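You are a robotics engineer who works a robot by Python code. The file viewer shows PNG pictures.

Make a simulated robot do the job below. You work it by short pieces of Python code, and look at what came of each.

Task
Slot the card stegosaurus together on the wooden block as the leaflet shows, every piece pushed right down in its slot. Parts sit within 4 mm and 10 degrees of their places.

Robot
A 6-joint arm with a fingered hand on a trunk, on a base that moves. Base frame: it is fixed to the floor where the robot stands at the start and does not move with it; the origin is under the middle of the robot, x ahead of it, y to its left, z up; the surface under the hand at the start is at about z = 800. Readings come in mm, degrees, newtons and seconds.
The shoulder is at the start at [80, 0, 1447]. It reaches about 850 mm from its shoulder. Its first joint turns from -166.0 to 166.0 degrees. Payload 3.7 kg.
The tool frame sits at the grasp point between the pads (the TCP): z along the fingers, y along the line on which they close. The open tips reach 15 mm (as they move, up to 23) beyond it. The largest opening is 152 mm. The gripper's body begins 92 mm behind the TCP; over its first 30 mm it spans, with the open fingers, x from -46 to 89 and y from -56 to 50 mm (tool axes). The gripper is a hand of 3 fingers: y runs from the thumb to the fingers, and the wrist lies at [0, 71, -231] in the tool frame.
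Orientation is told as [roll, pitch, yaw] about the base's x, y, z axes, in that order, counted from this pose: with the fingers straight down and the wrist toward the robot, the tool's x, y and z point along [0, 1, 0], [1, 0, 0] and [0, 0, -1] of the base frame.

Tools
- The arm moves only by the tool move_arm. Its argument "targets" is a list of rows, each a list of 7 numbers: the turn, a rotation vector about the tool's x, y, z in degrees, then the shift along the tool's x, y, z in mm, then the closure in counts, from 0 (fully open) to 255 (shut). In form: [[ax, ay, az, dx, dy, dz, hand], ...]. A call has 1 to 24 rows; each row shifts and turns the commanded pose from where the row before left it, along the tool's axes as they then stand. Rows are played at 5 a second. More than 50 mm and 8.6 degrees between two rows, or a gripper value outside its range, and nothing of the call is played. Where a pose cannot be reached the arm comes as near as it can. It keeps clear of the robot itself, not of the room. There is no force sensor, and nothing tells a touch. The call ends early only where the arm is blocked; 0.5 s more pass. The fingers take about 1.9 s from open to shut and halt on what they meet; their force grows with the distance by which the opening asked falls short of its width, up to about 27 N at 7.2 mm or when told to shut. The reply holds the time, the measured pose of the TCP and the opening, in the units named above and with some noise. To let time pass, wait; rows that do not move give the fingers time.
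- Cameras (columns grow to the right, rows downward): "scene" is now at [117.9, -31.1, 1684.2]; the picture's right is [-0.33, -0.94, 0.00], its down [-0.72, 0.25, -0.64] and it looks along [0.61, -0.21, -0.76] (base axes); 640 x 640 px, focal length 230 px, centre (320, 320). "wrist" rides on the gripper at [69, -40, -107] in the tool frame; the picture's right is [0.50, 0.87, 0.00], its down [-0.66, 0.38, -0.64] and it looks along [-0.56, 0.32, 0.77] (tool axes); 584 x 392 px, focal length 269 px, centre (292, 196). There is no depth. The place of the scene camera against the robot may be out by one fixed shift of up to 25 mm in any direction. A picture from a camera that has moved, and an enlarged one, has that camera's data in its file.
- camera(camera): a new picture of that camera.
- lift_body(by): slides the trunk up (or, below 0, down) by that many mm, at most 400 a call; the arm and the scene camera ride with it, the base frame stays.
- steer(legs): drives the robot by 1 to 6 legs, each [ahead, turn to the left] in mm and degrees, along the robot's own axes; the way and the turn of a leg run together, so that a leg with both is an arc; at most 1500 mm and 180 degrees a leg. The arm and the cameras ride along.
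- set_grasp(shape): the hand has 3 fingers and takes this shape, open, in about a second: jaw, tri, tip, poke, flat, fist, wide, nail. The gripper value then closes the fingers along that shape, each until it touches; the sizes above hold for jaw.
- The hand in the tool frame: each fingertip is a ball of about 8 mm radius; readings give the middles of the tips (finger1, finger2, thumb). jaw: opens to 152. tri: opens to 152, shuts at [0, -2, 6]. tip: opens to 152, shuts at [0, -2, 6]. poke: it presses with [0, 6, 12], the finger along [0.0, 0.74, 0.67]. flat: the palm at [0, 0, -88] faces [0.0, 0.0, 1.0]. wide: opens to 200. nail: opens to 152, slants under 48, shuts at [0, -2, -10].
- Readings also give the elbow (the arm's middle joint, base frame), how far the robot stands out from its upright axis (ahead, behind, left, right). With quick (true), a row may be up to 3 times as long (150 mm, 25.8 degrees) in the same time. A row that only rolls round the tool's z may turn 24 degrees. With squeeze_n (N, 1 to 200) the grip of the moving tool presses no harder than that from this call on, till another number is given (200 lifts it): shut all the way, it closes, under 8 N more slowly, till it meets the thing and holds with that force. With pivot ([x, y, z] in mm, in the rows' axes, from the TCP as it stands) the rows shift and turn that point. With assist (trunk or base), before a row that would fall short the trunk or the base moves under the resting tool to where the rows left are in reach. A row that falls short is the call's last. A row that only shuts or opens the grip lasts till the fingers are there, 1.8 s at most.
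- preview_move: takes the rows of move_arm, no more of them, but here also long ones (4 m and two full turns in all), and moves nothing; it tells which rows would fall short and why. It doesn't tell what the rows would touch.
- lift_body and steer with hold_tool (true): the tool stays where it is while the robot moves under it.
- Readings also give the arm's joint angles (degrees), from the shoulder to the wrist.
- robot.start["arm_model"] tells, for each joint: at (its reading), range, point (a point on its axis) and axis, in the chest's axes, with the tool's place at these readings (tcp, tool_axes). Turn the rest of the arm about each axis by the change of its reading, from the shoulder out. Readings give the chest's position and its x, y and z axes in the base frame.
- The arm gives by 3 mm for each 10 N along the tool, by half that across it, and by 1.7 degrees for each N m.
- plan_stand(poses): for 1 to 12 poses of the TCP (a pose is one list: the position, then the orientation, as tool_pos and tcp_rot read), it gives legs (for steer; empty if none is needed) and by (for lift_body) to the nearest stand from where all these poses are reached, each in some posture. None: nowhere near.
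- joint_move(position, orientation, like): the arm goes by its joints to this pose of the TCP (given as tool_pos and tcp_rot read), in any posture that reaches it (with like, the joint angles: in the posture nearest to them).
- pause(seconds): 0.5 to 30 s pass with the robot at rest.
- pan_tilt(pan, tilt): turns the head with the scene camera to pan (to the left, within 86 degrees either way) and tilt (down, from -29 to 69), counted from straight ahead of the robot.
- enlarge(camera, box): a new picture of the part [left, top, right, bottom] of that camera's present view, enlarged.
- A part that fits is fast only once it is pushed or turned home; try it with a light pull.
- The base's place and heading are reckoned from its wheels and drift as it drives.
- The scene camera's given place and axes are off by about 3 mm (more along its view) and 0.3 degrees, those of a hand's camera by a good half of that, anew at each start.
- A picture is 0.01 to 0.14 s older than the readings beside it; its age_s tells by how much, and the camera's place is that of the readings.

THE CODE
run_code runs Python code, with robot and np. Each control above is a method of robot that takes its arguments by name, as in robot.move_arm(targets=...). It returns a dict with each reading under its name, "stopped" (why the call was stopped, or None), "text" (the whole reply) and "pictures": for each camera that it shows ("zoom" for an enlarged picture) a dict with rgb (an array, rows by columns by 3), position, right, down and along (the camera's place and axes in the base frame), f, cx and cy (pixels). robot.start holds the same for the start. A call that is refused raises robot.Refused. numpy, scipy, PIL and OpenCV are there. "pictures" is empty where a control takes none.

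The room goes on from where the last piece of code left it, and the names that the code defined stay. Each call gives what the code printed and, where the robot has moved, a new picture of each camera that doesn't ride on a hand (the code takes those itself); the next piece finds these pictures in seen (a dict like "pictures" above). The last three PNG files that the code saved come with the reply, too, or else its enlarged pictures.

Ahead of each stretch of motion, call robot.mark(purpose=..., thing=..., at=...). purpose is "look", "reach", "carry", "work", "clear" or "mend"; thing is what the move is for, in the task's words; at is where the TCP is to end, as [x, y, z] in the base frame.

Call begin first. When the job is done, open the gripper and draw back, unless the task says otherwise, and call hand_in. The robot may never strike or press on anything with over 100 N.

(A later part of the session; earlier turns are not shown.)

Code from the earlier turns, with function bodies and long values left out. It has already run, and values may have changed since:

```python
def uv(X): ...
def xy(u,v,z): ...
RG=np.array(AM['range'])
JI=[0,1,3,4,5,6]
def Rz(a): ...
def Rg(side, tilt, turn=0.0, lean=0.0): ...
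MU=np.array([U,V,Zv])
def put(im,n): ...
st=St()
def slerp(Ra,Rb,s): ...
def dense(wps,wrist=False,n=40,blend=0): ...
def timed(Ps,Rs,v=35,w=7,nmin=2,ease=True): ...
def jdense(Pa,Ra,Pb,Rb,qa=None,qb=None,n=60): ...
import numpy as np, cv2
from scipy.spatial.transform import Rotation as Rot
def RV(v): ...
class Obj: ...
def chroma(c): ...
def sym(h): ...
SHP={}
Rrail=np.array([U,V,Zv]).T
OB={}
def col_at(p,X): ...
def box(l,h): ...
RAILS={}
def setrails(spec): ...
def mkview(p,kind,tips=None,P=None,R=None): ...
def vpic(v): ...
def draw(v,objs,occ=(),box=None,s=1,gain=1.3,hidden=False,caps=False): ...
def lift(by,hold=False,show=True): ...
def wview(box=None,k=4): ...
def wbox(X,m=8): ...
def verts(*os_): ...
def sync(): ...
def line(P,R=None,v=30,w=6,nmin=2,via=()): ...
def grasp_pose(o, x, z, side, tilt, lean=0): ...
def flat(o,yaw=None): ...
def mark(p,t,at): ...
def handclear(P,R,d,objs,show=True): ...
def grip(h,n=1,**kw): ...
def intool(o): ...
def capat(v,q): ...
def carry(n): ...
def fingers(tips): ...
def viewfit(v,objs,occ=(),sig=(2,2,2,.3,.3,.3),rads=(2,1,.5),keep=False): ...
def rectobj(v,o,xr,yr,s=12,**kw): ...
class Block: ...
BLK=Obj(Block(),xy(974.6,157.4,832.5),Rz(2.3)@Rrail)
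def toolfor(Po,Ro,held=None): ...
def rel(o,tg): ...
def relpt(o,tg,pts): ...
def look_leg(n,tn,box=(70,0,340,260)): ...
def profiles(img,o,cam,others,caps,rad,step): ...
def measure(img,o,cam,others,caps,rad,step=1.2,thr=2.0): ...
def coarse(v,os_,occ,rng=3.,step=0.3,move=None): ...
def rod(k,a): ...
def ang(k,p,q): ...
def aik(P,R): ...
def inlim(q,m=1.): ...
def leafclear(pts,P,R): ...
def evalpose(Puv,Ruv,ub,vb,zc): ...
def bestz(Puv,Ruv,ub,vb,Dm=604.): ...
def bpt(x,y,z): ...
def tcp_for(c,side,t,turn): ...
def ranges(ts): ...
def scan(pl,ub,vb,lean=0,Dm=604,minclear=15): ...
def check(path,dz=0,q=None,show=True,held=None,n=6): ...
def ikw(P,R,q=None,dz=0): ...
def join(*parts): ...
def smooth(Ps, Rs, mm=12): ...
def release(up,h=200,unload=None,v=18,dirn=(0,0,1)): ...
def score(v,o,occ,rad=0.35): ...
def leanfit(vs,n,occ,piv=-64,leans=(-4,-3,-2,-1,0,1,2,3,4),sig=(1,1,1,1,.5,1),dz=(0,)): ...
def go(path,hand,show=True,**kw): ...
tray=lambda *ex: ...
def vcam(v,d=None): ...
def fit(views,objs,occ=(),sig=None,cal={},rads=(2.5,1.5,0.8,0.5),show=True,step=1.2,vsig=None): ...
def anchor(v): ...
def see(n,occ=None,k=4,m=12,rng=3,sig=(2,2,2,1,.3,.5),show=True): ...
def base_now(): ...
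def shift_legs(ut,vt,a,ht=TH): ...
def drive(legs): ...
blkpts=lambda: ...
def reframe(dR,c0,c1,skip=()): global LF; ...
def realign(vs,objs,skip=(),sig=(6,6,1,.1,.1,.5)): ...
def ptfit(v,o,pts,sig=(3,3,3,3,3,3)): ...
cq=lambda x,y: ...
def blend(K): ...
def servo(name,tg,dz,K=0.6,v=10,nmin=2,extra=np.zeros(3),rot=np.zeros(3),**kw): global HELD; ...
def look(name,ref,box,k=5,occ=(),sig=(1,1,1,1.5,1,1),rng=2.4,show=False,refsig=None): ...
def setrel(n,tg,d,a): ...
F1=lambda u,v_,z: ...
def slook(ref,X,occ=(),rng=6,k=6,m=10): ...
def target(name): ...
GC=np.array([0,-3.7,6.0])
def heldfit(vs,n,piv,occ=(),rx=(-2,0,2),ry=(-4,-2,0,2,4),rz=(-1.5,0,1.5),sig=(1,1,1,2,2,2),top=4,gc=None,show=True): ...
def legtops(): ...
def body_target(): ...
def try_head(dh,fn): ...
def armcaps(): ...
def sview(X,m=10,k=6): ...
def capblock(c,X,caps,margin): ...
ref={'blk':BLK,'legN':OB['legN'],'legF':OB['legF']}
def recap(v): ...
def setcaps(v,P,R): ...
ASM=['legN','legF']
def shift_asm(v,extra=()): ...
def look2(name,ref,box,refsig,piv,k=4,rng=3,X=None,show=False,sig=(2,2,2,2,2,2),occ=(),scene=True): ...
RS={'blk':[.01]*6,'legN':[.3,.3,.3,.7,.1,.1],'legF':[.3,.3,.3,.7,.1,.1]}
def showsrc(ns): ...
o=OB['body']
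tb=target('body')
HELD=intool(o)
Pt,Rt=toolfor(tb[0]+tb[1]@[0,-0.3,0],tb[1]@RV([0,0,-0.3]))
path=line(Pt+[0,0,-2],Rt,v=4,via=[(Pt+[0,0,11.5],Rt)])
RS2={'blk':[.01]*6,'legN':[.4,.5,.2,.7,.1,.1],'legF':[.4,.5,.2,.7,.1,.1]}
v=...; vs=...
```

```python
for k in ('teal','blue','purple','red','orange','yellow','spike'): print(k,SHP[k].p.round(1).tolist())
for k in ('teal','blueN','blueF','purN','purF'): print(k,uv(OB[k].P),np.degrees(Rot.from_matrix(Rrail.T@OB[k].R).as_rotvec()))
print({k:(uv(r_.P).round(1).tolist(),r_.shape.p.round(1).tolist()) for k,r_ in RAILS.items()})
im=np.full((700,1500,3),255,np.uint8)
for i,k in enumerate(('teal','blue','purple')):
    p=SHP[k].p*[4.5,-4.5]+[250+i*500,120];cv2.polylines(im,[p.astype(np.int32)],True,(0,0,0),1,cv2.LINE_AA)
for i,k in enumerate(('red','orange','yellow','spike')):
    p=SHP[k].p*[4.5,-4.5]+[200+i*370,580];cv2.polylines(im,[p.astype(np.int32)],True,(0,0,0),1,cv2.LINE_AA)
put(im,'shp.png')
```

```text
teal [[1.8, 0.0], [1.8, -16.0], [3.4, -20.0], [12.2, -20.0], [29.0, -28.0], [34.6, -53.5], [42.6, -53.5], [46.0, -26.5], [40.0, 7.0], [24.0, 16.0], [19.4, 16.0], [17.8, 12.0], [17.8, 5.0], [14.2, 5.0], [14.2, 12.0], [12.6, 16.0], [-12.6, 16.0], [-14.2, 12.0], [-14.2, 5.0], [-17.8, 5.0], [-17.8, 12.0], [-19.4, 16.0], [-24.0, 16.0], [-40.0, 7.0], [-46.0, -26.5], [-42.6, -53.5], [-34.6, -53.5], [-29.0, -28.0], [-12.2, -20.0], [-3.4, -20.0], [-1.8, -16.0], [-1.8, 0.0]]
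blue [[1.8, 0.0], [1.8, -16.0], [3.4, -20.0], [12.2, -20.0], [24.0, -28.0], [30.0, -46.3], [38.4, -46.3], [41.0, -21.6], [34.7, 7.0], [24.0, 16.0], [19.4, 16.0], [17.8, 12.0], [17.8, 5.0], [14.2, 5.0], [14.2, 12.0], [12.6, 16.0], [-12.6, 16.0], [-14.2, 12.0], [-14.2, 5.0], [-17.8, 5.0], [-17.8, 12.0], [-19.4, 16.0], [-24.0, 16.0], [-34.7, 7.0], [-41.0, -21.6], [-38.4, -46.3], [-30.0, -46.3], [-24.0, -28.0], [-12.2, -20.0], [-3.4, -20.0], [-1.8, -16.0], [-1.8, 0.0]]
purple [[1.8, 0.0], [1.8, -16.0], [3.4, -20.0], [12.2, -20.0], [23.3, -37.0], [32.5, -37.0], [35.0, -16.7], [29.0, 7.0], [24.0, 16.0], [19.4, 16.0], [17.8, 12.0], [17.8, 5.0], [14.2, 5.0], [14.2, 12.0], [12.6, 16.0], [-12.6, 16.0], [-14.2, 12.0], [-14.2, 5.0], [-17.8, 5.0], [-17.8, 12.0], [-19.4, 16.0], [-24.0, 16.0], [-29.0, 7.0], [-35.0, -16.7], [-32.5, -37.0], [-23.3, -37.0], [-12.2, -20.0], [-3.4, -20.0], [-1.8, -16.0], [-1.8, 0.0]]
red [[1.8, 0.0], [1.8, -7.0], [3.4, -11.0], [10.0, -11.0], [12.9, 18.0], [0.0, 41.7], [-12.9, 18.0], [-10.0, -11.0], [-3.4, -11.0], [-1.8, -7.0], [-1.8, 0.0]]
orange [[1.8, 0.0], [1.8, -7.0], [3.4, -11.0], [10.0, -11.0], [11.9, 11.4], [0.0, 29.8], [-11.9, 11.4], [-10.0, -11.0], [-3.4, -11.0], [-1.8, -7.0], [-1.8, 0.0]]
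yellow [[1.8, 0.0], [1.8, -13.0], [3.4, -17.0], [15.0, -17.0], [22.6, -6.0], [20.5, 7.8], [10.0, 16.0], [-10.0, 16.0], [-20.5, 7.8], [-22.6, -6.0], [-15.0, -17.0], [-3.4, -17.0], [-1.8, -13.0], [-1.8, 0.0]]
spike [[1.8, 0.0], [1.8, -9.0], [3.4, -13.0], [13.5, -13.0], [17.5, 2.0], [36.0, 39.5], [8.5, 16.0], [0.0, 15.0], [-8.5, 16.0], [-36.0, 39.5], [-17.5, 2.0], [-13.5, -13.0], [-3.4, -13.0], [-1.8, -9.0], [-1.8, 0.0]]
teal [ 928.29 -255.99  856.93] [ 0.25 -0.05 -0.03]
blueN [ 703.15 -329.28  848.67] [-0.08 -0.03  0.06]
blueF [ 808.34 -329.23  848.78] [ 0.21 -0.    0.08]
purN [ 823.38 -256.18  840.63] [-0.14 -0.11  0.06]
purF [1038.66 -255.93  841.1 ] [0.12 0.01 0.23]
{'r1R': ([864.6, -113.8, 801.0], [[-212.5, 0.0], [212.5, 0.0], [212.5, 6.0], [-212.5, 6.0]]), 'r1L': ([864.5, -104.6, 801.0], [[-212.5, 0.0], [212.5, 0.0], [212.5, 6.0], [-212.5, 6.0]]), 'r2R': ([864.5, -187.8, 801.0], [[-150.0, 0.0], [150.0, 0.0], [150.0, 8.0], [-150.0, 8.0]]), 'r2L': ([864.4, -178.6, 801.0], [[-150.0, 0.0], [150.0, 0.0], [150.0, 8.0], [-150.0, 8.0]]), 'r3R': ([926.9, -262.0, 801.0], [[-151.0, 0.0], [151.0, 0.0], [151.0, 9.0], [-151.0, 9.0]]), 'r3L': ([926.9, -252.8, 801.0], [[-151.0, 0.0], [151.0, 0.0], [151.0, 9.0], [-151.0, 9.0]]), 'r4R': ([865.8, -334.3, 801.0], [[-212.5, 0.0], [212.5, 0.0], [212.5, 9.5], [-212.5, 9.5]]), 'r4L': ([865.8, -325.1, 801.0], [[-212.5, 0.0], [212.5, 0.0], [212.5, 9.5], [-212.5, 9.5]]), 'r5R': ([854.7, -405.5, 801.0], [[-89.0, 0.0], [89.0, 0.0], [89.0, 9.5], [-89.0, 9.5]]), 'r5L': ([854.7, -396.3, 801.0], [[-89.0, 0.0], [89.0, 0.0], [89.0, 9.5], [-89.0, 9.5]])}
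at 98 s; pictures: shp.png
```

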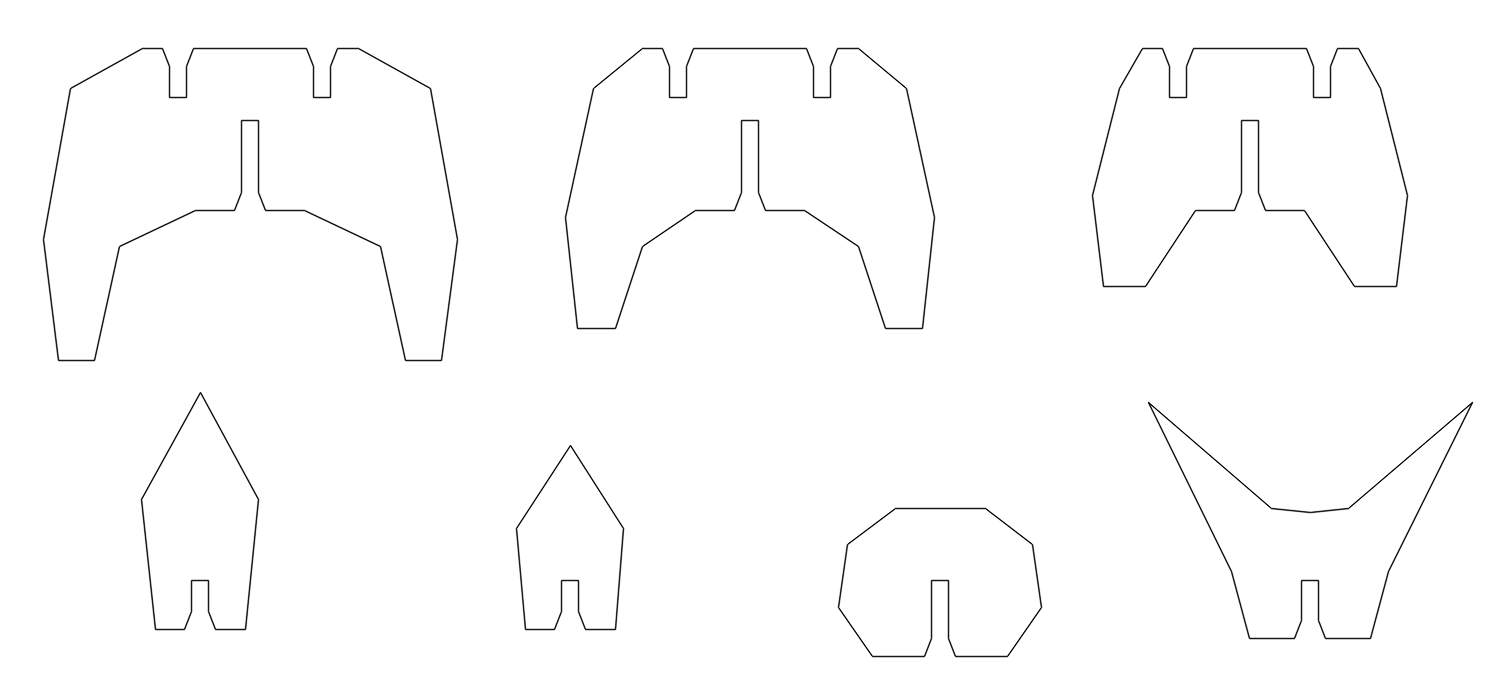

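```python
SLOT={'teal':(0,48),'blueH':(-30,44.2),'blueT':(30,44.2),'purH':(-60,34.2),'purT':(60,34.2),'yelH':(-104,15),'yelT':(100,20.3),'spike':(160,14.3)}
def tgt(s,body=None):
    b=body or OB['body'];x,z=SLOT[s];return b.P+b.R@[x,0,z],b.R@Rz(-90)
def posed(n,tg): return Obj(OB[n].shape,tg[0],tg[1],OB[n].col)
def armeval(P,R,zc,q=None):
    C=st.chest.copy();C[2]=zc;qs,pts,D=aik(st.CA.T@(P-C),st.CA.T@R)
    if not qs: return None
    out=[]
    for q_ in qs:
        m=min((q_[JI]-RG[JI,0]).min(),(RG[JI,1]-q_[JI]).min());out.append((m,q_))
    m,q_=out[0]
    pu=(C+pts@st.CA.T)@MU.T
    return D,m,leafclear(pu,MU@P,MU@R),min(pu[1,2],pu[3,2])-50,q_
def zrange(P,R,clear=25,Dm=602):
    ok=[]
    for zc in range(1000,1480,5):
        e=armeval(P,R,zc)
        if e and e[0]<=Dm and e[1]>=1 and e[2]>=clear and e[3]>900: ok.append((zc,e[2],e[4]))
    return (ok[0][0],ok[-1][0],round(ok[-1][1]),np.round(ok[-1][2][4:]).tolist()) if ok else None
for n,s,g in (('teal','teal',(-26,0)),('blueN','blueH',(-25,0)),('blueF','blueT',(-25,0)),('purF','purH',(-22,-1)),('purN','purT',(-22,-1)),('yelF','yelH',(-13,0)),('yelN','yelT',(-13,0)),('spike','spike',(0,8))):
    print(n,s)
    for side in (1,-1):
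        for t in (22,26,30,34,38,42):
            P,R=grasp_pose(flat(OB[n]),*g,side,t);T=tgt(s);Rl=T[1]@Rrail.T;R2=Rl@Rg(side,t);P2=T[0]+T[1]@[g[0],0,g[1]]-R2@GC
            a,b,c=zrange(P,R),zrange(P2,R2),zrange(P2+[0,0,50],R2)
            if a and b: print('  ','AB'[side<0],t,'pick',a[:2],a[3],'place',b,'hover',c and c[:2])
```

```text
teal teal
   A 22 pick (1190, 1375) [-41.0, -52.0, -82.0] place (1265, 1275, 37, [-44.0, -93.0, -64.0]) hover (1230, 1325)
   A 26 pick (1210, 1395) [-44.0, -45.0, -76.0] place (1295, 1325, 49, [-46.0, -87.0, -57.0]) hover (1265, 1375)
   A 30 pick (1230, 1405) [-46.0, -41.0, -72.0] place (1325, 1355, 51, [-48.0, -82.0, -51.0]) hover (1290, 1405)
   A 34 pick (1245, 1415) [-50.0, -36.0, -66.0] place (1350, 1380, 51, [-51.0, -78.0, -45.0]) hover (1310, 1430)
   A 38 pick (1255, 1420) [-53.0, -32.0, -60.0] place (1370, 1395, 44, [-53.0, -75.0, -40.0]) hover (1330, 1445)
   A 42 pick (1265, 1425) [-60.0, -28.0, -51.0] place (1395, 1405, 34, [-56.0, -73.0, -34.0]) hover (1345, 1455)
   B 22 pick (1070, 1210) [45.0, -99.0, 54.0] place (1340, 1395, 74, [42.0, -64.0, 78.0]) hover (1315, 1445)
   B 26 pick (1095, 1250) [46.0, -94.0, 48.0] place (1360, 1420, 75, [44.0, -59.0, 72.0]) hover (1335, 1470)
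   B 30 pick (1130, 1275) [48.0, -90.0, 43.0] place (1380, 1440, 72, [47.0, -54.0, 67.0]) hover (1350, 1475)
   B 34 pick (1160, 1295) [51.0, -87.0, 37.0] place (1400, 1455, 66, [50.0, -49.0, 61.0]) hover (1360, 1475)
   B 38 pick (1180, 1310) [53.0, -84.0, 32.0] place (1420, 1465, 57, [53.0, -45.0, 55.0]) hover (1375, 1475)
   B 42 pick (1200, 1320) [56.0, -82.0, 26.0] place (1440, 1475, 49, [59.0, -41.0, 46.0]) hover (1385, 1475)
blueN blueH
   A 22 pick (1310, 1475) [-26.0, -40.0, -110.0] place (1290, 1315, 49, [-44.0, -88.0, -62.0]) hover (1265, 1365)
   A 26 pick (1315, 1475) [-23.0, -36.0, -111.0] place (1320, 1350, 53, [-46.0, -83.0, -57.0]) hover (1290, 1400)
   A 30 pick (1315, 1475) [-20.0, -31.0, -112.0] place (1345, 1380, 57, [-49.0, -78.0, -50.0]) hover (1315, 1430)
   A 34 pick (1320, 1475) [-16.0, -26.0, -114.0] place (1365, 1400, 54, [-51.0, -74.0, -44.0]) hover (1330, 1450)
   A 38 pick (1325, 1475) [-10.0, -21.0, -117.0] place (1385, 1410, 43, [-54.0, -72.0, -40.0]) hover (1345, 1460)
   A 42 pick (1325, 1475) [-2.0, -16.0, -124.0] place (1410, 1420, 34, [-57.0, -69.0, -34.0]) hover (1360, 1470)
   B 22 pick (1360, 1435) [37.0, -96.0, 21.0] place (1335, 1400, 80, [43.0, -65.0, 74.0]) hover (1310, 1450)
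   B 26 pick (1355, 1440) [39.0, -94.0, 17.0] place (1355, 1425, 80, [46.0, -60.0, 68.0]) hover (1325, 1475)
   B 30 pick (1350, 1440) [41.0, -94.0, 13.0] place (1375, 1440, 73, [48.0, -56.0, 64.0]) hover (1340, 1475)
   B 34 pick (1345, 1440) [44.0, -94.0, 9.0] place (1390, 1455, 67, [51.0, -51.0, 57.0]) hover (1355, 1475)
   B 38 pick (1335, 1440) [46.0, -93.0, 4.0] place (1410, 1465, 58, [55.0, -47.0, 51.0]) hover (1365, 1475)
   B 42 pick (1325, 1435) [48.0, -93.0, 0.0] place (1435, 1475, 50, [61.0, -43.0, 42.0]) hover (1380, 1475)
blueF blueT
   A 26 pick (1275, 1475) [-44.0, -29.0, -82.0] place (1265, 1270, 30, [-46.0, -92.0, -58.0]) hover (1235, 1320)
   A 30 pick (1285, 1475) [-44.0, -26.0, -81.0] place (1300, 1315, 39, [-48.0, -86.0, -52.0]) hover (1270, 1365)
   A 34 pick (1290, 1475) [-44.0, -22.0, -79.0] place (1330, 1345, 41, [-50.0, -82.0, -45.0]) hover (1295, 1395)
   A 38 pick (1300, 1475) [-48.0, -17.0, -73.0] place (1350, 1365, 37, [-53.0, -78.0, -39.0]) hover (1315, 1415)
   A 42 pick (1305, 1475) [-57.0, -12.0, -62.0] place (1375, 1375, 26, [-56.0, -76.0, -35.0]) hover (1330, 1425)
   B 22 pick (1255, 1330) [41.0, -99.0, 35.0] place (1335, 1380, 69, [41.0, -63.0, 81.0]) hover (1310, 1430)
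   B 26 pick (1250, 1345) [43.0, -96.0, 30.0] place (1355, 1405, 68, [42.0, -58.0, 76.0]) hover (1330, 1455)
   B 30 pick (1240, 1350) [46.0, -95.0, 27.0] place (1375, 1425, 65, [45.0, -53.0, 71.0]) hover (1345, 1475)
   B 34 pick (1230, 1360) [48.0, -93.0, 22.0] place (1395, 1440, 59, [48.0, -48.0, 65.0]) hover (1360, 1475)
   B 38 pick (1225, 1360) [50.0, -93.0, 19.0] place (1415, 1455, 54, [53.0, -42.0, 57.0]) hover (1370, 1475)
   B 42 pick (1235, 1365) [53.0, -91.0, 13.0] place (1435, 1460, 42, [56.0, -39.0, 52.0]) hover (1385, 1475)
purF purH
   A 30 pick (1015, 1075) [-33.0, -67.0, -93.0] place (1355, 1380, 46, [-48.0, -75.0, -52.0]) hover (1330, 1430)
   A 34 pick (1085, 1165) [-36.0, -56.0, -84.0] place (1380, 1400, 44, [-51.0, -71.0, -46.0]) hover (1350, 1450)
   A 38 pick (1125, 1200) [-38.0, -50.0, -79.0] place (1400, 1415, 38, [-55.0, -68.0, -40.0]) hover (1365, 1465)
   A 42 pick (1150, 1225) [-41.0, -44.0, -73.0] place (1420, 1425, 30, [-58.0, -65.0, -33.0]) hover (1380, 1475)
purN purT
   B 22 pick (1250, 1385) [43.0, -89.0, 36.0] place (1320, 1345, 50, [39.0, -63.0, 85.0]) hover (1300, 1395)
   B 26 pick (1235, 1395) [45.0, -87.0, 31.0] place (1345, 1375, 53, [41.0, -57.0, 80.0]) hover (1325, 1425)
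   B 30 pick (1245, 1405) [48.0, -84.0, 26.0] place (1370, 1400, 54, [43.0, -51.0, 74.0]) hover (1340, 1450)
   B 34 pick (1255, 1405) [50.0, -84.0, 23.0] place (1390, 1415, 48, [46.0, -46.0, 69.0]) hover (1360, 1465)
   B 38 pick (1265, 1410) [53.0, -82.0, 17.0] place (1410, 1425, 38, [48.0, -42.0, 64.0]) hover (1375, 1475)
   B 42 pick (1270, 1410) [56.0, -81.0, 12.0] place (1430, 1435, 30, [53.0, -37.0, 57.0]) hover (1390, 1475)
yelF yelH
   A 22 pick (1120, 1220) [-40.0, -66.0, -83.0] place (1310, 1310, 25, [-44.0, -81.0, -66.0]) hover (1305, 1360)
   A 26 pick (1155, 1255) [-42.0, -60.0, -77.0] place (1340, 1345, 33, [-46.0, -76.0, -60.0]) hover (1330, 1395)
   A 30 pick (1180, 1280) [-44.0, -55.0, -71.0] place (1365, 1370, 34, [-48.0, -71.0, -54.0]) hover (1350, 1420)
   A 34 pick (1200, 1300) [-47.0, -49.0, -65.0] place (1385, 1390, 32, [-52.0, -66.0, -48.0]) hover (1365, 1440)
   B 30 pick (1085, 1145) [48.0, -89.0, 56.0] place (1145, 1395, 76, [49.0, -62.0, 58.0]) hover (1065, 1445)
   B 34 pick (1125, 1190) [50.0, -83.0, 49.0] place (1175, 1410, 72, [52.0, -58.0, 52.0]) hover (1120, 1460)
   B 38 pick (1150, 1215) [53.0, -79.0, 43.0] place (1200, 1420, 66, [55.0, -55.0, 47.0]) hover (1155, 1470)
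   B 42 pick (1170, 1230) [56.0, -77.0, 38.0] place (1220, 1430, 62, [60.0, -51.0, 39.0]) hover (1180, 1475)
yelN yelT
   B 30 pick (1245, 1380) [50.0, -78.0, 34.0] place (1340, 1340, 27, [39.0, -53.0, 82.0]) hover (1325, 1390)
   B 34 pick (1260, 1390) [53.0, -75.0, 28.0] place (1365, 1365, 28, [42.0, -46.0, 76.0]) hover (1345, 1415)
spike spike
at 98 s; pictures: none, as the robot has not moved
```

```python
mark('clear','green body',st.Pc+[0,0,92])
r=release(0,205)
r=lift(1353-st.chest[2])
ASM.append('body')
v=wview([150,0,440,260],4)
allo=[BLK]+[OB[k] for k in ASM]
ref={'blk':BLK,'legN':OB['legN'],'legF':OB['legF'],'body':OB['body']}
P0={k:x.P.copy() for k,x in ref.items()};d=coarse(v,list(ref.values()),allo,4,0.4)
for k,x in ref.items(): x.P=P0[k]
v['e']=np.r_[-d,0,0,0]
fit([v],ref,allo,{'blk':[.01]*6,'legN':[.4,.7,.1,1,.1,.1],'legF':[.4,.7,.1,1,.1,.1],'body':[1,1,.3,1,.2,.3]},rads=(1.5,1,.6,.4),vsig=[[2,2,2,.25,.25,.35]])
print(rel(OB['body'],target('body')))
put(draw(v,allo,gain=1.5),'w.png')
```

```text
t 99.7 P [967.63 149.81 947.84] P-cmd [-1.33 -0.98  0.14] rot-cmd [ 0.1   0.42 -0.07] w 30.4 tips [[18.9, 11.5, 6.1], [-20.1, 12.1, 5.6], [0.2, -24.2, 6.5]] q [-7.2, 64.0, 0.0, 38.6, 12.6, -60.7, -171.8] chest [ 241.98  -13.49 1263.  ]
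t 101.5 P [ 967.9   149.17 1035.22] P-cmd [-1.06 -1.62 -2.48] rot-cmd [ 0.13  0.34 -0.08] w 30.5 tips [[19.9, 12.0, 5.5], [-21.6, 12.4, 6.0], [0.2, -23.1, 5.8]] q [-7.2, 63.9, 0.0, 38.5, 12.6, -60.5, -171.9] chest [ 241.67  -13.46 1352.  ]
blk [971.96 167.89 832.57] rot [ 0.01 -0.01  3.08] sd [0.01 0.01 0.01 0.01 0.01 0.01] [(0, 115, 143)]
legN [973.9  122.99 888.91] rot [0.18 0.05 3.01] sd [0.14 0.15 0.1  0.16 0.09 0.09] [(0, 80, 82)]
legF [969.01 213.12 889.  ] rot [ 0.23 -0.16  3.06] sd [0.11 0.13 0.1  0.18 0.08 0.09] [(0, 155, 172)]
body [971.32 168.22 889.  ] rot [ 0.08 -0.09  2.88] sd [0.26 0.13 0.24 0.09 0.15 0.06] [(0, 256, 269)]
view 0 [-0.56  0.61  0.78] [ 0.08 -0.02 -0.01]
(array([0.37, 0.61, 0.13]), array([ 0.08, -0.08, -0.19]))
at 102 s; pictures: scene, w.png
```

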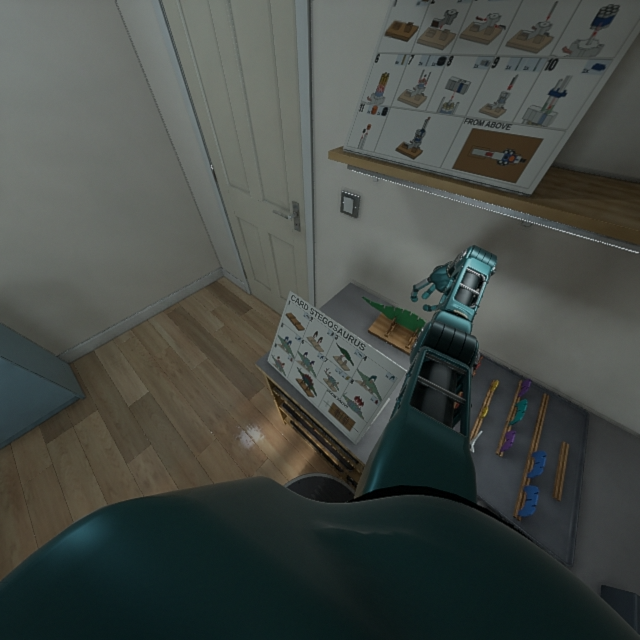

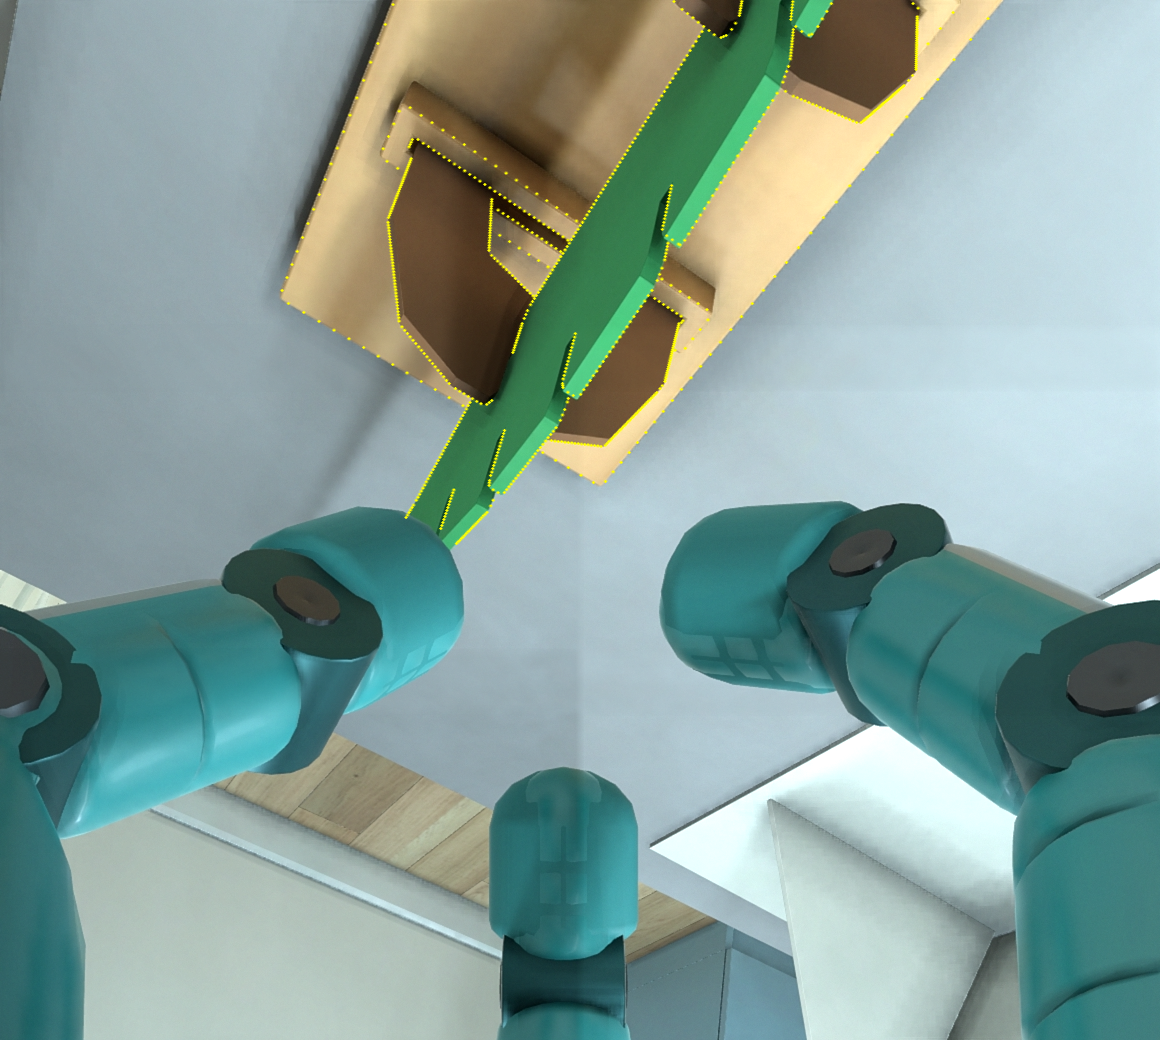

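```python
dof=lambda c:84-76*c/255
def pathclear(path,hand,ex=(),held=None,show=True,thr=20):
    """smallest clearance of hand (and held piece) from the other pieces along a path"""
    hs=np.broadcast_to(hand,(len(path),));objs={k:x for k,x in OB.items() if k not in ex and k!=held};best={};bh={}
    for i,((P,R),h) in enumerate(zip(path,hs)):
        near={k:x for k,x in objs.items() if np.linalg.norm(x.P-P)<330}
        for k,(c,j) in handclear(P,R,max(dof(h),9.5),near).items():
            if c<best.get(k,(thr,))[0]: best[k]=(c,i,j)
        if held:
            p=OB[held].shape.p;p=np.vstack([np.linspace(a,b,4,endpoint=False) for a,b in zip(p,np.roll(p,-1,0))])
            X=P+(HELD[0]+np.c_[p[:,0],np.zeros(len(p)),p[:,1]]@HELD[1].T)@R.T
            for k,x in near.items():
                c=round(float(x.shape.sdf3((X-x.P)@x.R).min())-1.5,1)
                if c<bh.get(k,(thr,))[0]: bh[k]=(c,i)
    if show: print('  hand',dict(sorted(best.items(),key=lambda kv:kv[1][0])),'| piece',dict(sorted(bh.items(),key=lambda kv:kv[1][0])) if held else '')
    return best,bh
n='teal';G=(-26,0);SIDE,TILT=1,31
Pg,Rg_=grasp_pose(flat(OB[n]),*G,SIDE,TILT)
Ph=Pg+xy(-12,0,42)
Pm=Pg+xy(-25,25,110)
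path=timed(*smooth(*join(jdense(st.Pc,st.Rc,Pm,Rg_),dense([(Pm,Rg_),(Ph,Rg_)])),mm=45),v=42,w=7.8)
check(path);pathclear(path,190)
print(handclear(Pg,Rg_,dof(190),OB))
```

```text
u v z  D viol leaf wall elbowz | joints
   [969, 140, 1034, 592, 0, 98, 75, 1146, -7, 63, 39, 11, -60, -170]
   [969, 84, 1016, 582, 0, 84, 81, 1119, -3, 58, 47, 5, -63, -159]
   [963, 22, 999, 569, 0, 82, 94, 1091, 2, 53, 55, -2, -66, -148]
   [952, -39, 986, 554, 0, 90, 115, 1066, 6, 48, 62, -9, -69, -136]
   [936, -98, 977, 537, 0, 105, 145, 1043, 10, 43, 70, -15, -72, -125]
   [914, -155, 972, 519, 0, 123, 167, 1022, 14, 38, 77, -22, -75, -115]
   [885, -211, 970, 500, 0, 142, 194, 1004, 18, 33, 83, -28, -77, -104]
   [885, -248, 917, 531, 0, 154, 193, 998, 22, 32, 72, -31, -66, -96]
   [887, -252, 904, 540, 0, 156, 191, 1000, 22, 33, 69, -31, -63, -95]
  rows 16 maxD 592.1 viol 0.0 leaf 82 wall 75 elbowz 998 jump 7
  hand {} | piece 
{'teal': (7.9, 30), 'purN': (15.2, 12)}
at 102 s; pictures: none, as the robot has not moved
```

```python
mark('reach','teal rib',Pg)
r=go(path,190)
v=see('teal',rng=5)
put(draw(v,[OB['teal']],tray(),gain=1.5),'w.png');put(np.asarray(st.w['rgb']),'w0.png')
```

```text
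t 105.2 P [ 887.73 -254.38  905.24] P-cmd [ 0.52 -2.1   1.17] rot-cmd [-0.08  0.11  0.24] w 37.8 tips [[24.2, 14.3, 5.6], [-24.3, 14.0, 5.7], [0.2, -28.1, 6.3]] q [22.3, 33.1, 0.0, 68.3, -30.9, -62.8, -95.2] chest [ 241.42  -13.71 1352.  ]
teal [ 930.49 -255.5   856.81] rot [ 0.14 -0.01  0.06] sd [0.42 0.11 0.26 0.07 0.18 0.06] [(0, 192, 226)]
at 105 s; pictures: scene, w.png, w0.png
```

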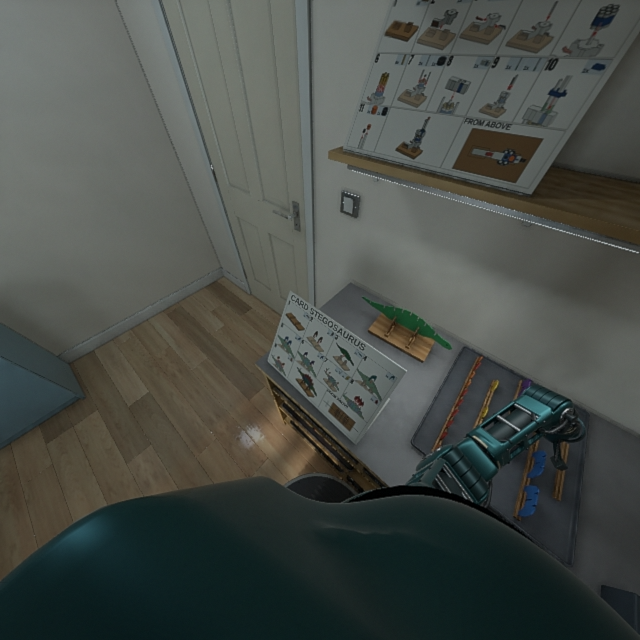

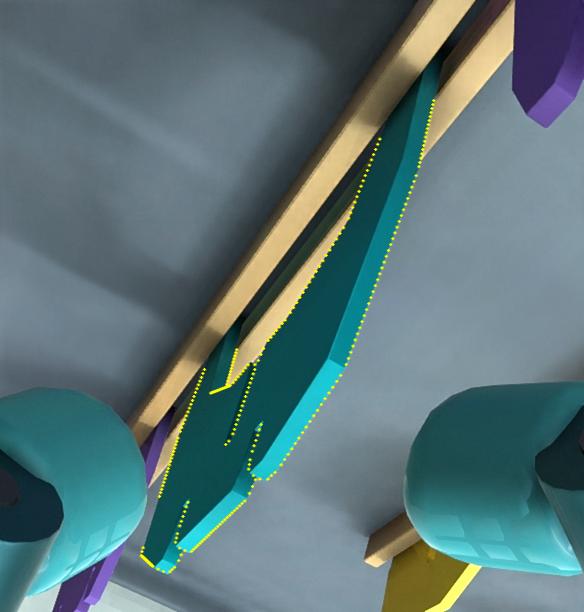

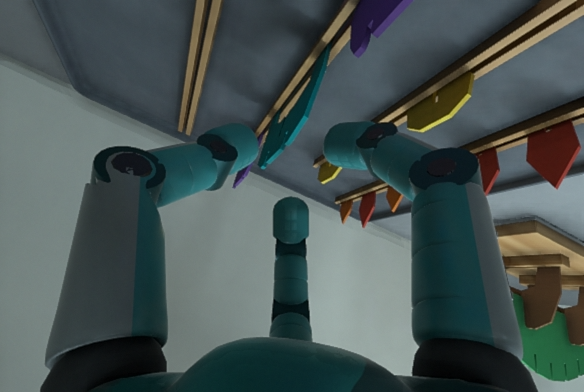

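```python
def grasp(n,G,side,tilt,K=0.8,h=190,sq=8,v=16):
    global HELD
    blend(K);Pg,R=grasp_pose(flat(OB[n]),*G,side,tilt)
    path=line(Pg,R,v=v);rep,_=check(path,show=False);assert rep[:,4].max()==0 and rep[:,3].max()<606
    b,_=pathclear(path,h);assert all(c[0]>1.5 for c in b.values())
    r=go(path,h,show=False);assert r is not None
    print('landed',uv(st.P-st.Pc));grip(255,squeeze_n=sq);HELD=intool(OB[n])
grasp('teal',G,SIDE,TILT)
o=OB['teal'];v=wview(wbox(verts(o),12),4)
heldfit([v],'teal',G,occ=tray('teal'),rx=(-1.5,0,1.5),ry=(-2,0,2),rz=(-1.5,0,1.5),top=3,gc=GC);HELD=intool(o)
print(uv(o.P),np.degrees(Rot.from_matrix(Rrail.T@o.R).as_rotvec()))
put(draw(v,[o],tray(),gain=1.5),'w.png');put(np.asarray(st.w['rgb']),'w0.png')
```

```text
rows 5 maxD 571.8 viol 0.0 leaf 153 wall 177 elbowz 1002 jump 5
  hand {'teal': (7.7, 3, 30), 'purN': (16.5, 4, 12)} | piece 
landed [-0.87  2.49 -0.47]
t 108.2 P [ 900.45 -249.43  861.46] P-cmd [-0.95  2.4  -0.49] rot-cmd [-0.08  0.15  0.11] w 4.4 tips [[9.0, 4.7, 6.3], [-8.9, 4.1, 7.0], [-0.5, -12.8, 6.7]] q [21.3, 35.8, 0.0, 54.0, -35.5, -53.7, -86.9] chest [ 241.81  -13.63 1352.  ]
scores [7.05, 7.05, 7.04] grip in tool [-0.32 -3.46  6.45] turned [-1.71  0.12 -0.32]
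[ 930.04 -253.    856.04] [-1.57  0.11 -0.25]
at 108 s; pictures: scene, w.png, w0.png
```

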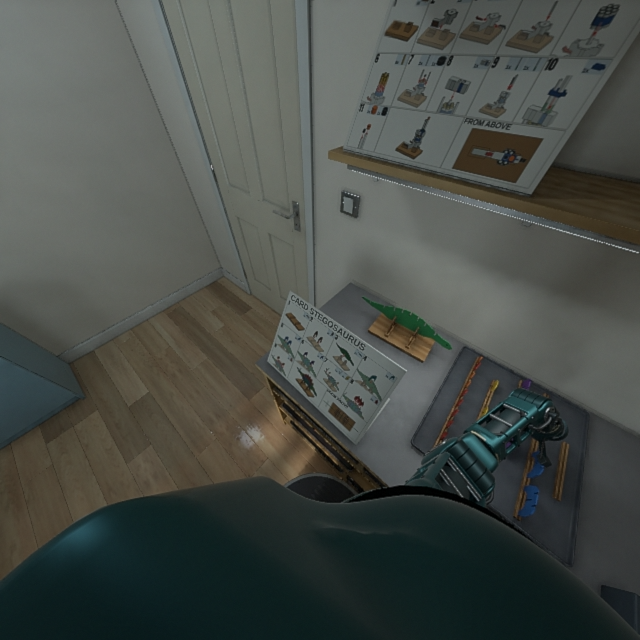

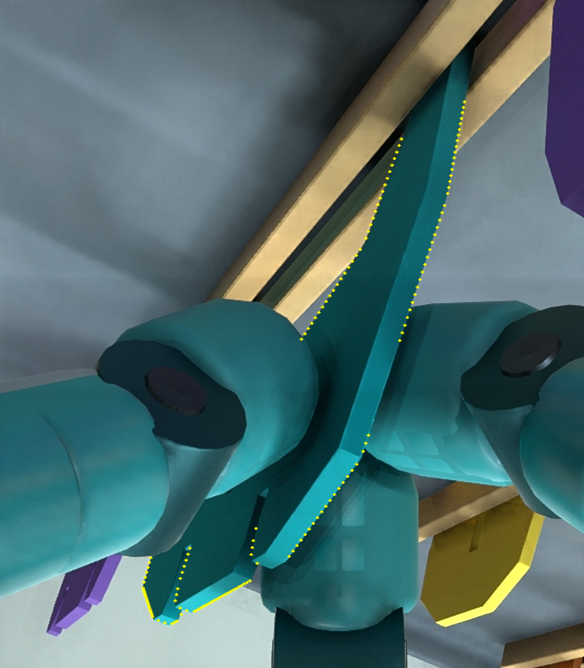

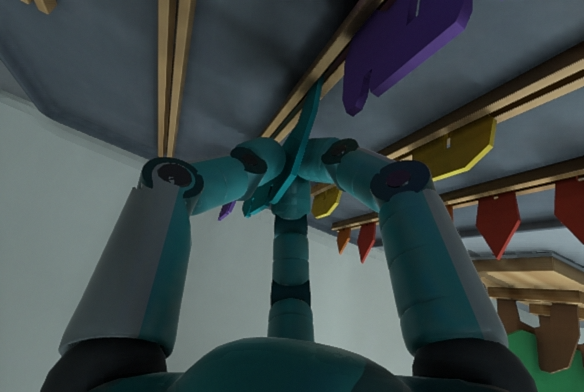

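```python
v1=wview([380,90,584,270],5)
objs={k:OB[k] for k in ('yelN','r3','r4','r5')}
for k,x in objs.items(): print(k,coarse(v1,[x],tray(),5,0.5))
fit([v1],objs,tray(),{'*':[3,1,1,1.5,.5,.3]},rads=(2,1,.6,.4))
put(draw(v1,list(objs.values()),tray(),gain=1.6),'w.png')
ims=[rectobj(v1,OB[k],(-28,28),(-20,45),8,gain=2) for k in ('yelN','r3','r4')]
put(np.hstack(ims),'r.png')
```

```text
yelN [-0.97  1.49  0.31]
r3 [0. 0. 0.]
r4 [-1.88 -0.65  1.43]
r5 [-0.64  0.82  0.4 ]
yelN [ 868.23 -181.31  820.88] rot [-0.34  0.02 -0.09] sd [0.26 0.41 0.4  0.67 0.4  0.24] [(0, 40, 46)]
r3 [ 802.01 -109.21  814.29] rot [0.   0.   0.06] sd [3.  1.  1.  1.5 0.5 0.3] []
r4 [ 842.75 -110.16  815.77] rot [0.02 0.19 0.07] sd [0.36 0.9  0.44 0.98 0.31 0.3 ] [(0, 31, 36)]
r5 [ 886.77 -107.64  814.67] rot [ 0.57 -0.1   0.15] sd [0.3  0.56 0.38 0.72 0.39 0.28] [(0, 46, 47)]
at 108 s; pictures: w.png, r.png
```

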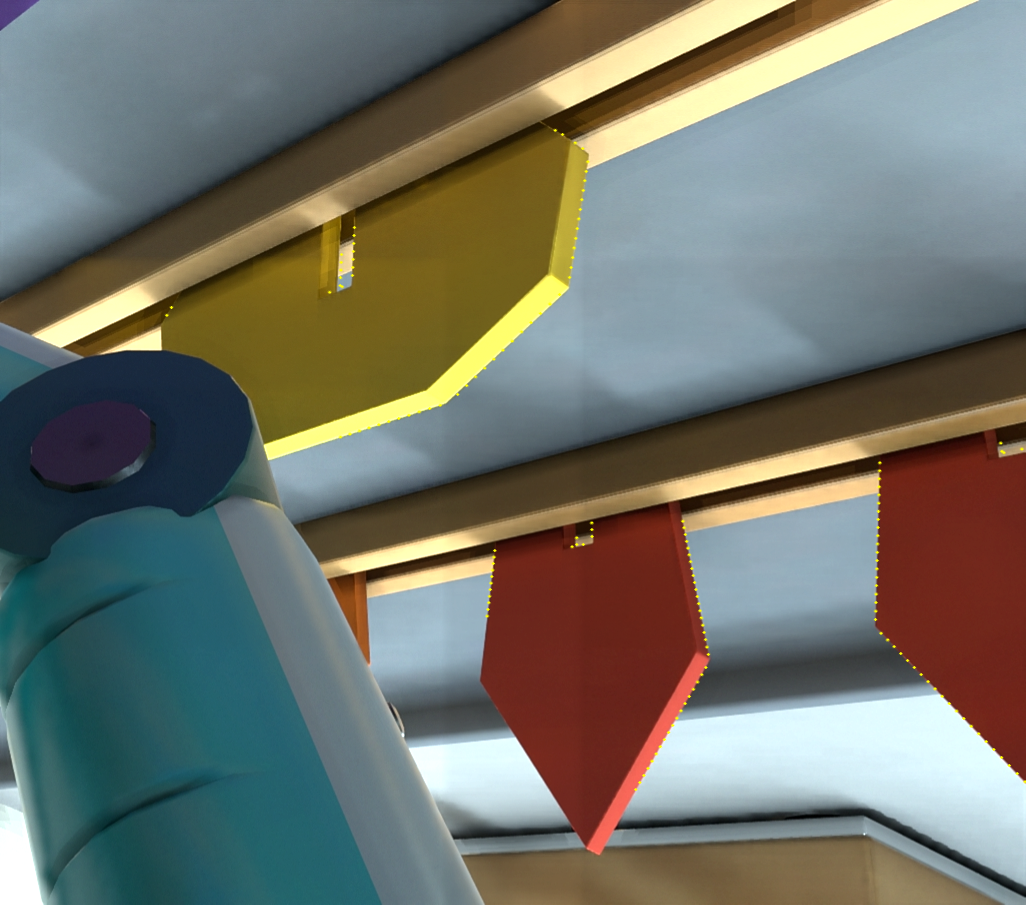

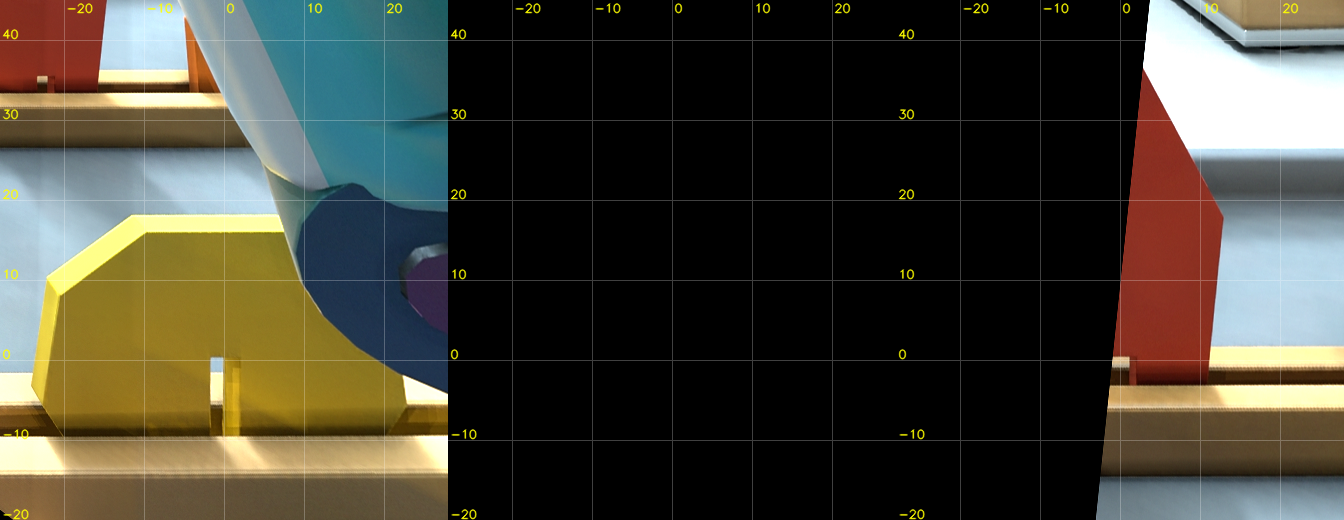

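```python
def carrypath(n,T,dz,up=22,mid=None,v=42,w=7.8,mm=25,back=xy(0,-45,14)):
    Pt,Rt=toolfor(*T);Ph=Pt+[0,0,dz];P1=st.Pc+OB[n].R[:,2]*up
    P2=P1+[0,0,25];Pb=Ph+back
    wps=[(P2,st.Rc)]+(mid or [])+[(Pb,Rt)]
    parts=[dense([(st.Pc,st.Rc),(P1,st.Rc),(P2,st.Rc)])]+[dense(wps,wrist=True)]+[dense([(Pb,Rt),(Ph,Rt)])]
    Ps,Rs=smooth(*join(*parts),mm=mm)
    return timed(Ps,Rs,v=v,w=w)
T=tgt('teal');Pt,Rt=toolfor(*T)
path=carrypath('teal',T,46,mid=[(xy(935,-20,985),slerp(st.Rc,Rt,.6))])
check(path,held=(HELD[0],HELD[1],o.shape));pathclear(path,255,held='teal');print([uv(p[0]).round().tolist() for p in path[:5]])
```

```text
u v z  D viol leaf wall elbowz | joints
   [901, -251, 875, 565, 0, 153, 135, 1011, 21, 36, 57, -34, -56, -89]
   [907, -214, 921, 538, 0, 133, 129, 1006, 17, 34, 69, -33, -67, -92]
   [918, -139, 946, 523, 0, 86, 119, 1007, 8, 34, 75, -36, -77, -89]
   [929, -64, 970, 520, 0, 44, 108, 1017, 0, 37, 76, -40, -84, -85]
   [936, 12, 989, 527, 0, 23, 100, 1033, -9, 40, 73, -43, -89, -80]
   [940, 91, 998, 545, 0, 34, 96, 1053, -17, 45, 66, -45, -92, -73]
   [942, 157, 992, 570, 0, 49, 95, 1078, -23, 50, 54, -46, -92, -64]
   [942, 170, 989, 577, 0, 52, 95, 1084, -25, 52, 50, -47, -91, -61]
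  rows 14 maxD 576.6 viol 0.0 leaf 23 wall 95 elbowz 1006 jump 7
  hand {} | piece {'body': (6.7, 13)}
[[901.0, -251.0, 875.0], [902.0, -247.0, 902.0], [907.0, -214.0, 921.0], [912.0, -176.0, 934.0], [918.0, -139.0, 946.0]]
at 108 s; pictures: none, as the robot has not moved
```

```python
for m in ((935,-20,1020),(960,-20,1000),(965,-30,1020),(975,-40,1000)):
    path=carrypath('teal',T,46,mid=[(xy(*m),slerp(st.Rc,Rt,.6))],mm=40,up=30,back=xy(0,-35,20))
    print(m);check(path,held=(HELD[0],HELD[1],o.shape),show=False);pathclear(path,255,held='teal');print([uv(p[0]).round().tolist() for p in path[:3]])
```

```text
(935, -20, 1020)
  rows 14 maxD 576.6 viol 0.0 leaf 33 wall 95 elbowz 1008 jump 7
  hand {} | piece {'body': (6.7, 13)}
[[901.0, -251.0, 875.0], [902.0, -246.0, 903.0], [906.0, -218.0, 932.0]]
(960, -20, 1000)
  rows 14 maxD 576.6 viol 0.0 leaf 33 wall 80 elbowz 1010 jump 7
  hand {} | piece {'body': (6.7, 13)}
[[901.0, -251.0, 875.0], [903.0, -246.0, 903.0], [910.0, -217.0, 929.0]]
(965, -30, 1020)
  rows 14 maxD 576.6 viol 0.0 leaf 37 wall 76 elbowz 1010 jump 7
  hand {} | piece {'body': (6.7, 13)}
[[901.0, -251.0, 876.0], [903.0, -246.0, 904.0], [911.0, -218.0, 932.0]]
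(975, -40, 1000)
  rows 14 maxD 576.6 viol 0.0 leaf 35 wall 66 elbowz 1010 jump 6
  hand {} | piece {'body': (6.7, 13)}
[[901.0, -251.0, 876.0], [903.0, -246.0, 903.0], [913.0, -217.0, 930.0]]
at 108 s; pictures: none, as the robot has not moved
```

```python
path=carrypath('teal',T,46,mid=[(xy(965,-30,1020),slerp(st.Rc,Rt,.6))],mm=40,up=30,back=xy(0,-35,20))
mark('carry','teal rib',Pt)
r=go(path,255);carry('teal')
def asmref(): return {'blk':BLK,**{k:OB[k] for k in ASM}}
def asmsig(loose=1.):
    s={'blk':[.01]*6,'legN':[.2,.4,.05,.5,.05,.05],'legF':[.2,.4,.05,.5,.05,.05],'body':[.7*loose,.5*loose,.1,.7*loose,.1,.2]}
    for k in ASM:
        if k not in s: s[k]=[.5*loose,.7*loose,.2,1*loose,.7*loose,1*loose]
    return s
put(np.asarray(st.w['rgb']),'w0.png')
print(wbox(np.vstack([verts(o),verts(OB['body'])[8:60]]),8))
```

```text
t 111.5 P [939.29 171.37 988.95] P-cmd [-2.37  1.44  0.44] rot-cmd [ 0.   -0.27  0.  ] w 4.1 tips [[5.7, 3.6, 5.1], [-7.4, 4.8, 5.9], [0.3, -11.2, 6.1]] q [-24.8, 50.8, 0.0, 52.4, -46.8, -91.9, -62.0] chest [ 241.73  -13.24 1352.  ]
[np.float64(184.2561128791253), np.float64(10.541444269220818), np.float64(483.0948426909886), np.float64(225.41512453005683)]
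at 112 s; pictures: scene, w0.png
```

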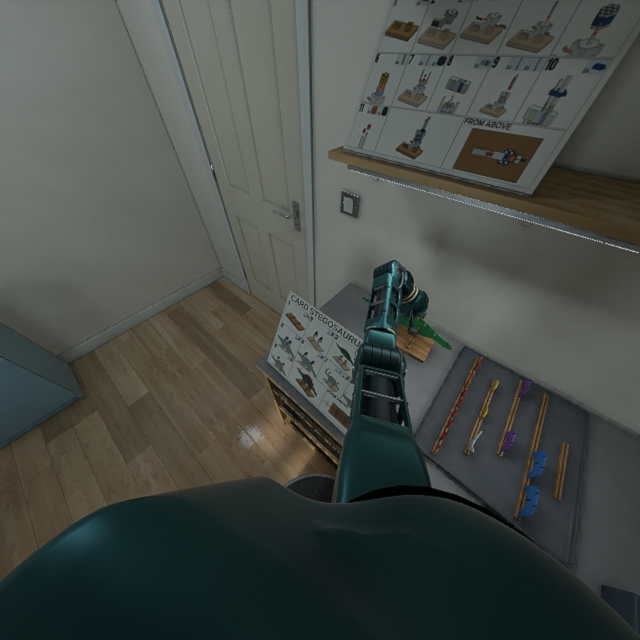

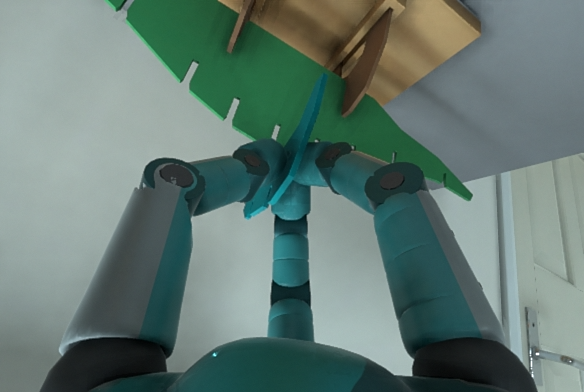

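```python
def lookat(n,G,T,box=None,k=4,rng=5,scene=False,loose=1.,show=False,sig=(1.5,1.5,1.5,2,2,2),hf=True,pic=True):
    o=OB[n];ref=asmref();allo=list(ref.values());carry(n)
    box=box or [100,0,500,235];v=wview(box,k)
    if hf: heldfit([v],n,G,occ=allo,rx=(-1.5,0,1.5),ry=(-2,0,2),rz=(-1.2,0,1.2),top=2,show=show)
    big=[ref[k_] for k_ in ref];P0={k_:x.P.copy() for k_,x in ref.items()};d=coarse(v,big,allo+[o],rng,0.4)
    for k_,x in ref.items(): x.P=P0[k_]
    v['e']=np.r_[-d,0,0,0];o.P=o.P-d;views=[v];vs=None
    if scene:
        vs=slook({k_:x for k_,x in ref.items() if k_ in ('blk','body')},blkpts()+list(verts(o,OB['body'])),allo+[o],rng=7);views.append(vs)
    for it in range(2):
        for w_ in views: setcaps(w_,*recap(v))
        ms=fit(views,{**ref,n:o},(),{**asmsig(loose),n:list(sig)},rads=(1.2,.8,.5,.4) if it==0 else (.6,.4),vsig=[[2,2,2,.25,.25,.35],[4,4,3,.3,.3,.5]][:len(views)],show=show and it==1)
    anchor(v);global HELD;HELD=intool(o)
    T=T() if callable(T) else T;d,a=rel(o,T)
    print('view err',uv(v['e'][:3]),uv(v['e'][3:]),'P-cmd',uv(st.P-st.Pc),'| grip',st.R.T@(o.P+o.R@[G[0],0,G[1]]-st.P),'pts',sum(len(m['P']) for _,k_,m,_ in ms if k_==n));print('  REL',d,a,'body',*rel(OB['body'],target('body')))
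    if pic:
        put(draw(v,[o]+allo,gain=1.5),'w.png')
        if vs: put(draw(vs,[o]+allo,gain=1.5),'s.png')
    return v,vs
v,vs=lookat('teal',G,lambda:tgt('teal'),show=True)
```

```text
scores [6.19, 6.18] grip in tool [-0.64 -3.57  5.59] turned [2.69 0.07 1.5 ]
blk [971.96 167.89 832.57] rot [ 0.01 -0.01  3.08] sd [0.01 0.01 0.01 0.01 0.01 0.01] [(0, 105, 130)]
legN [973.87 123.05 888.91] rot [0.03 0.04 3.  ] sd [0.18 0.09 0.05 0.12 0.05 0.05] [(0, 45, 53)]
legF [969.   213.13 888.99] rot [ 0.21 -0.17  3.08] sd [0.13 0.09 0.05 0.1  0.05 0.05] [(0, 122, 136)]
body [971.32 168.29 889.  ] rot [-0.1  -0.04  3.01] sd [0.08 0.14 0.09 0.12 0.06 0.06] [(0, 406, 451)]
teal [965.99 171.29 983.77] rot [2.77 0.2  4.39] sd [0.55 0.2  0.21 0.1  0.26 0.11] [(0, 122, 134)]
view 0 [-2.47  1.31 -0.21] [-0.01  0.23 -0.03]
view err [-2.47  1.31 -0.21] [-0.01  0.23 -0.03] P-cmd [-5.03  2.68 -0.22] | grip [-0.53 -3.63  5.42] pts 122
  REL [-5.    3.33 46.78] [2.74 0.23 1.38] body [0.45 0.61 0.13] [-0.09 -0.03 -0.07]
at 112 s; pictures: w.png
```

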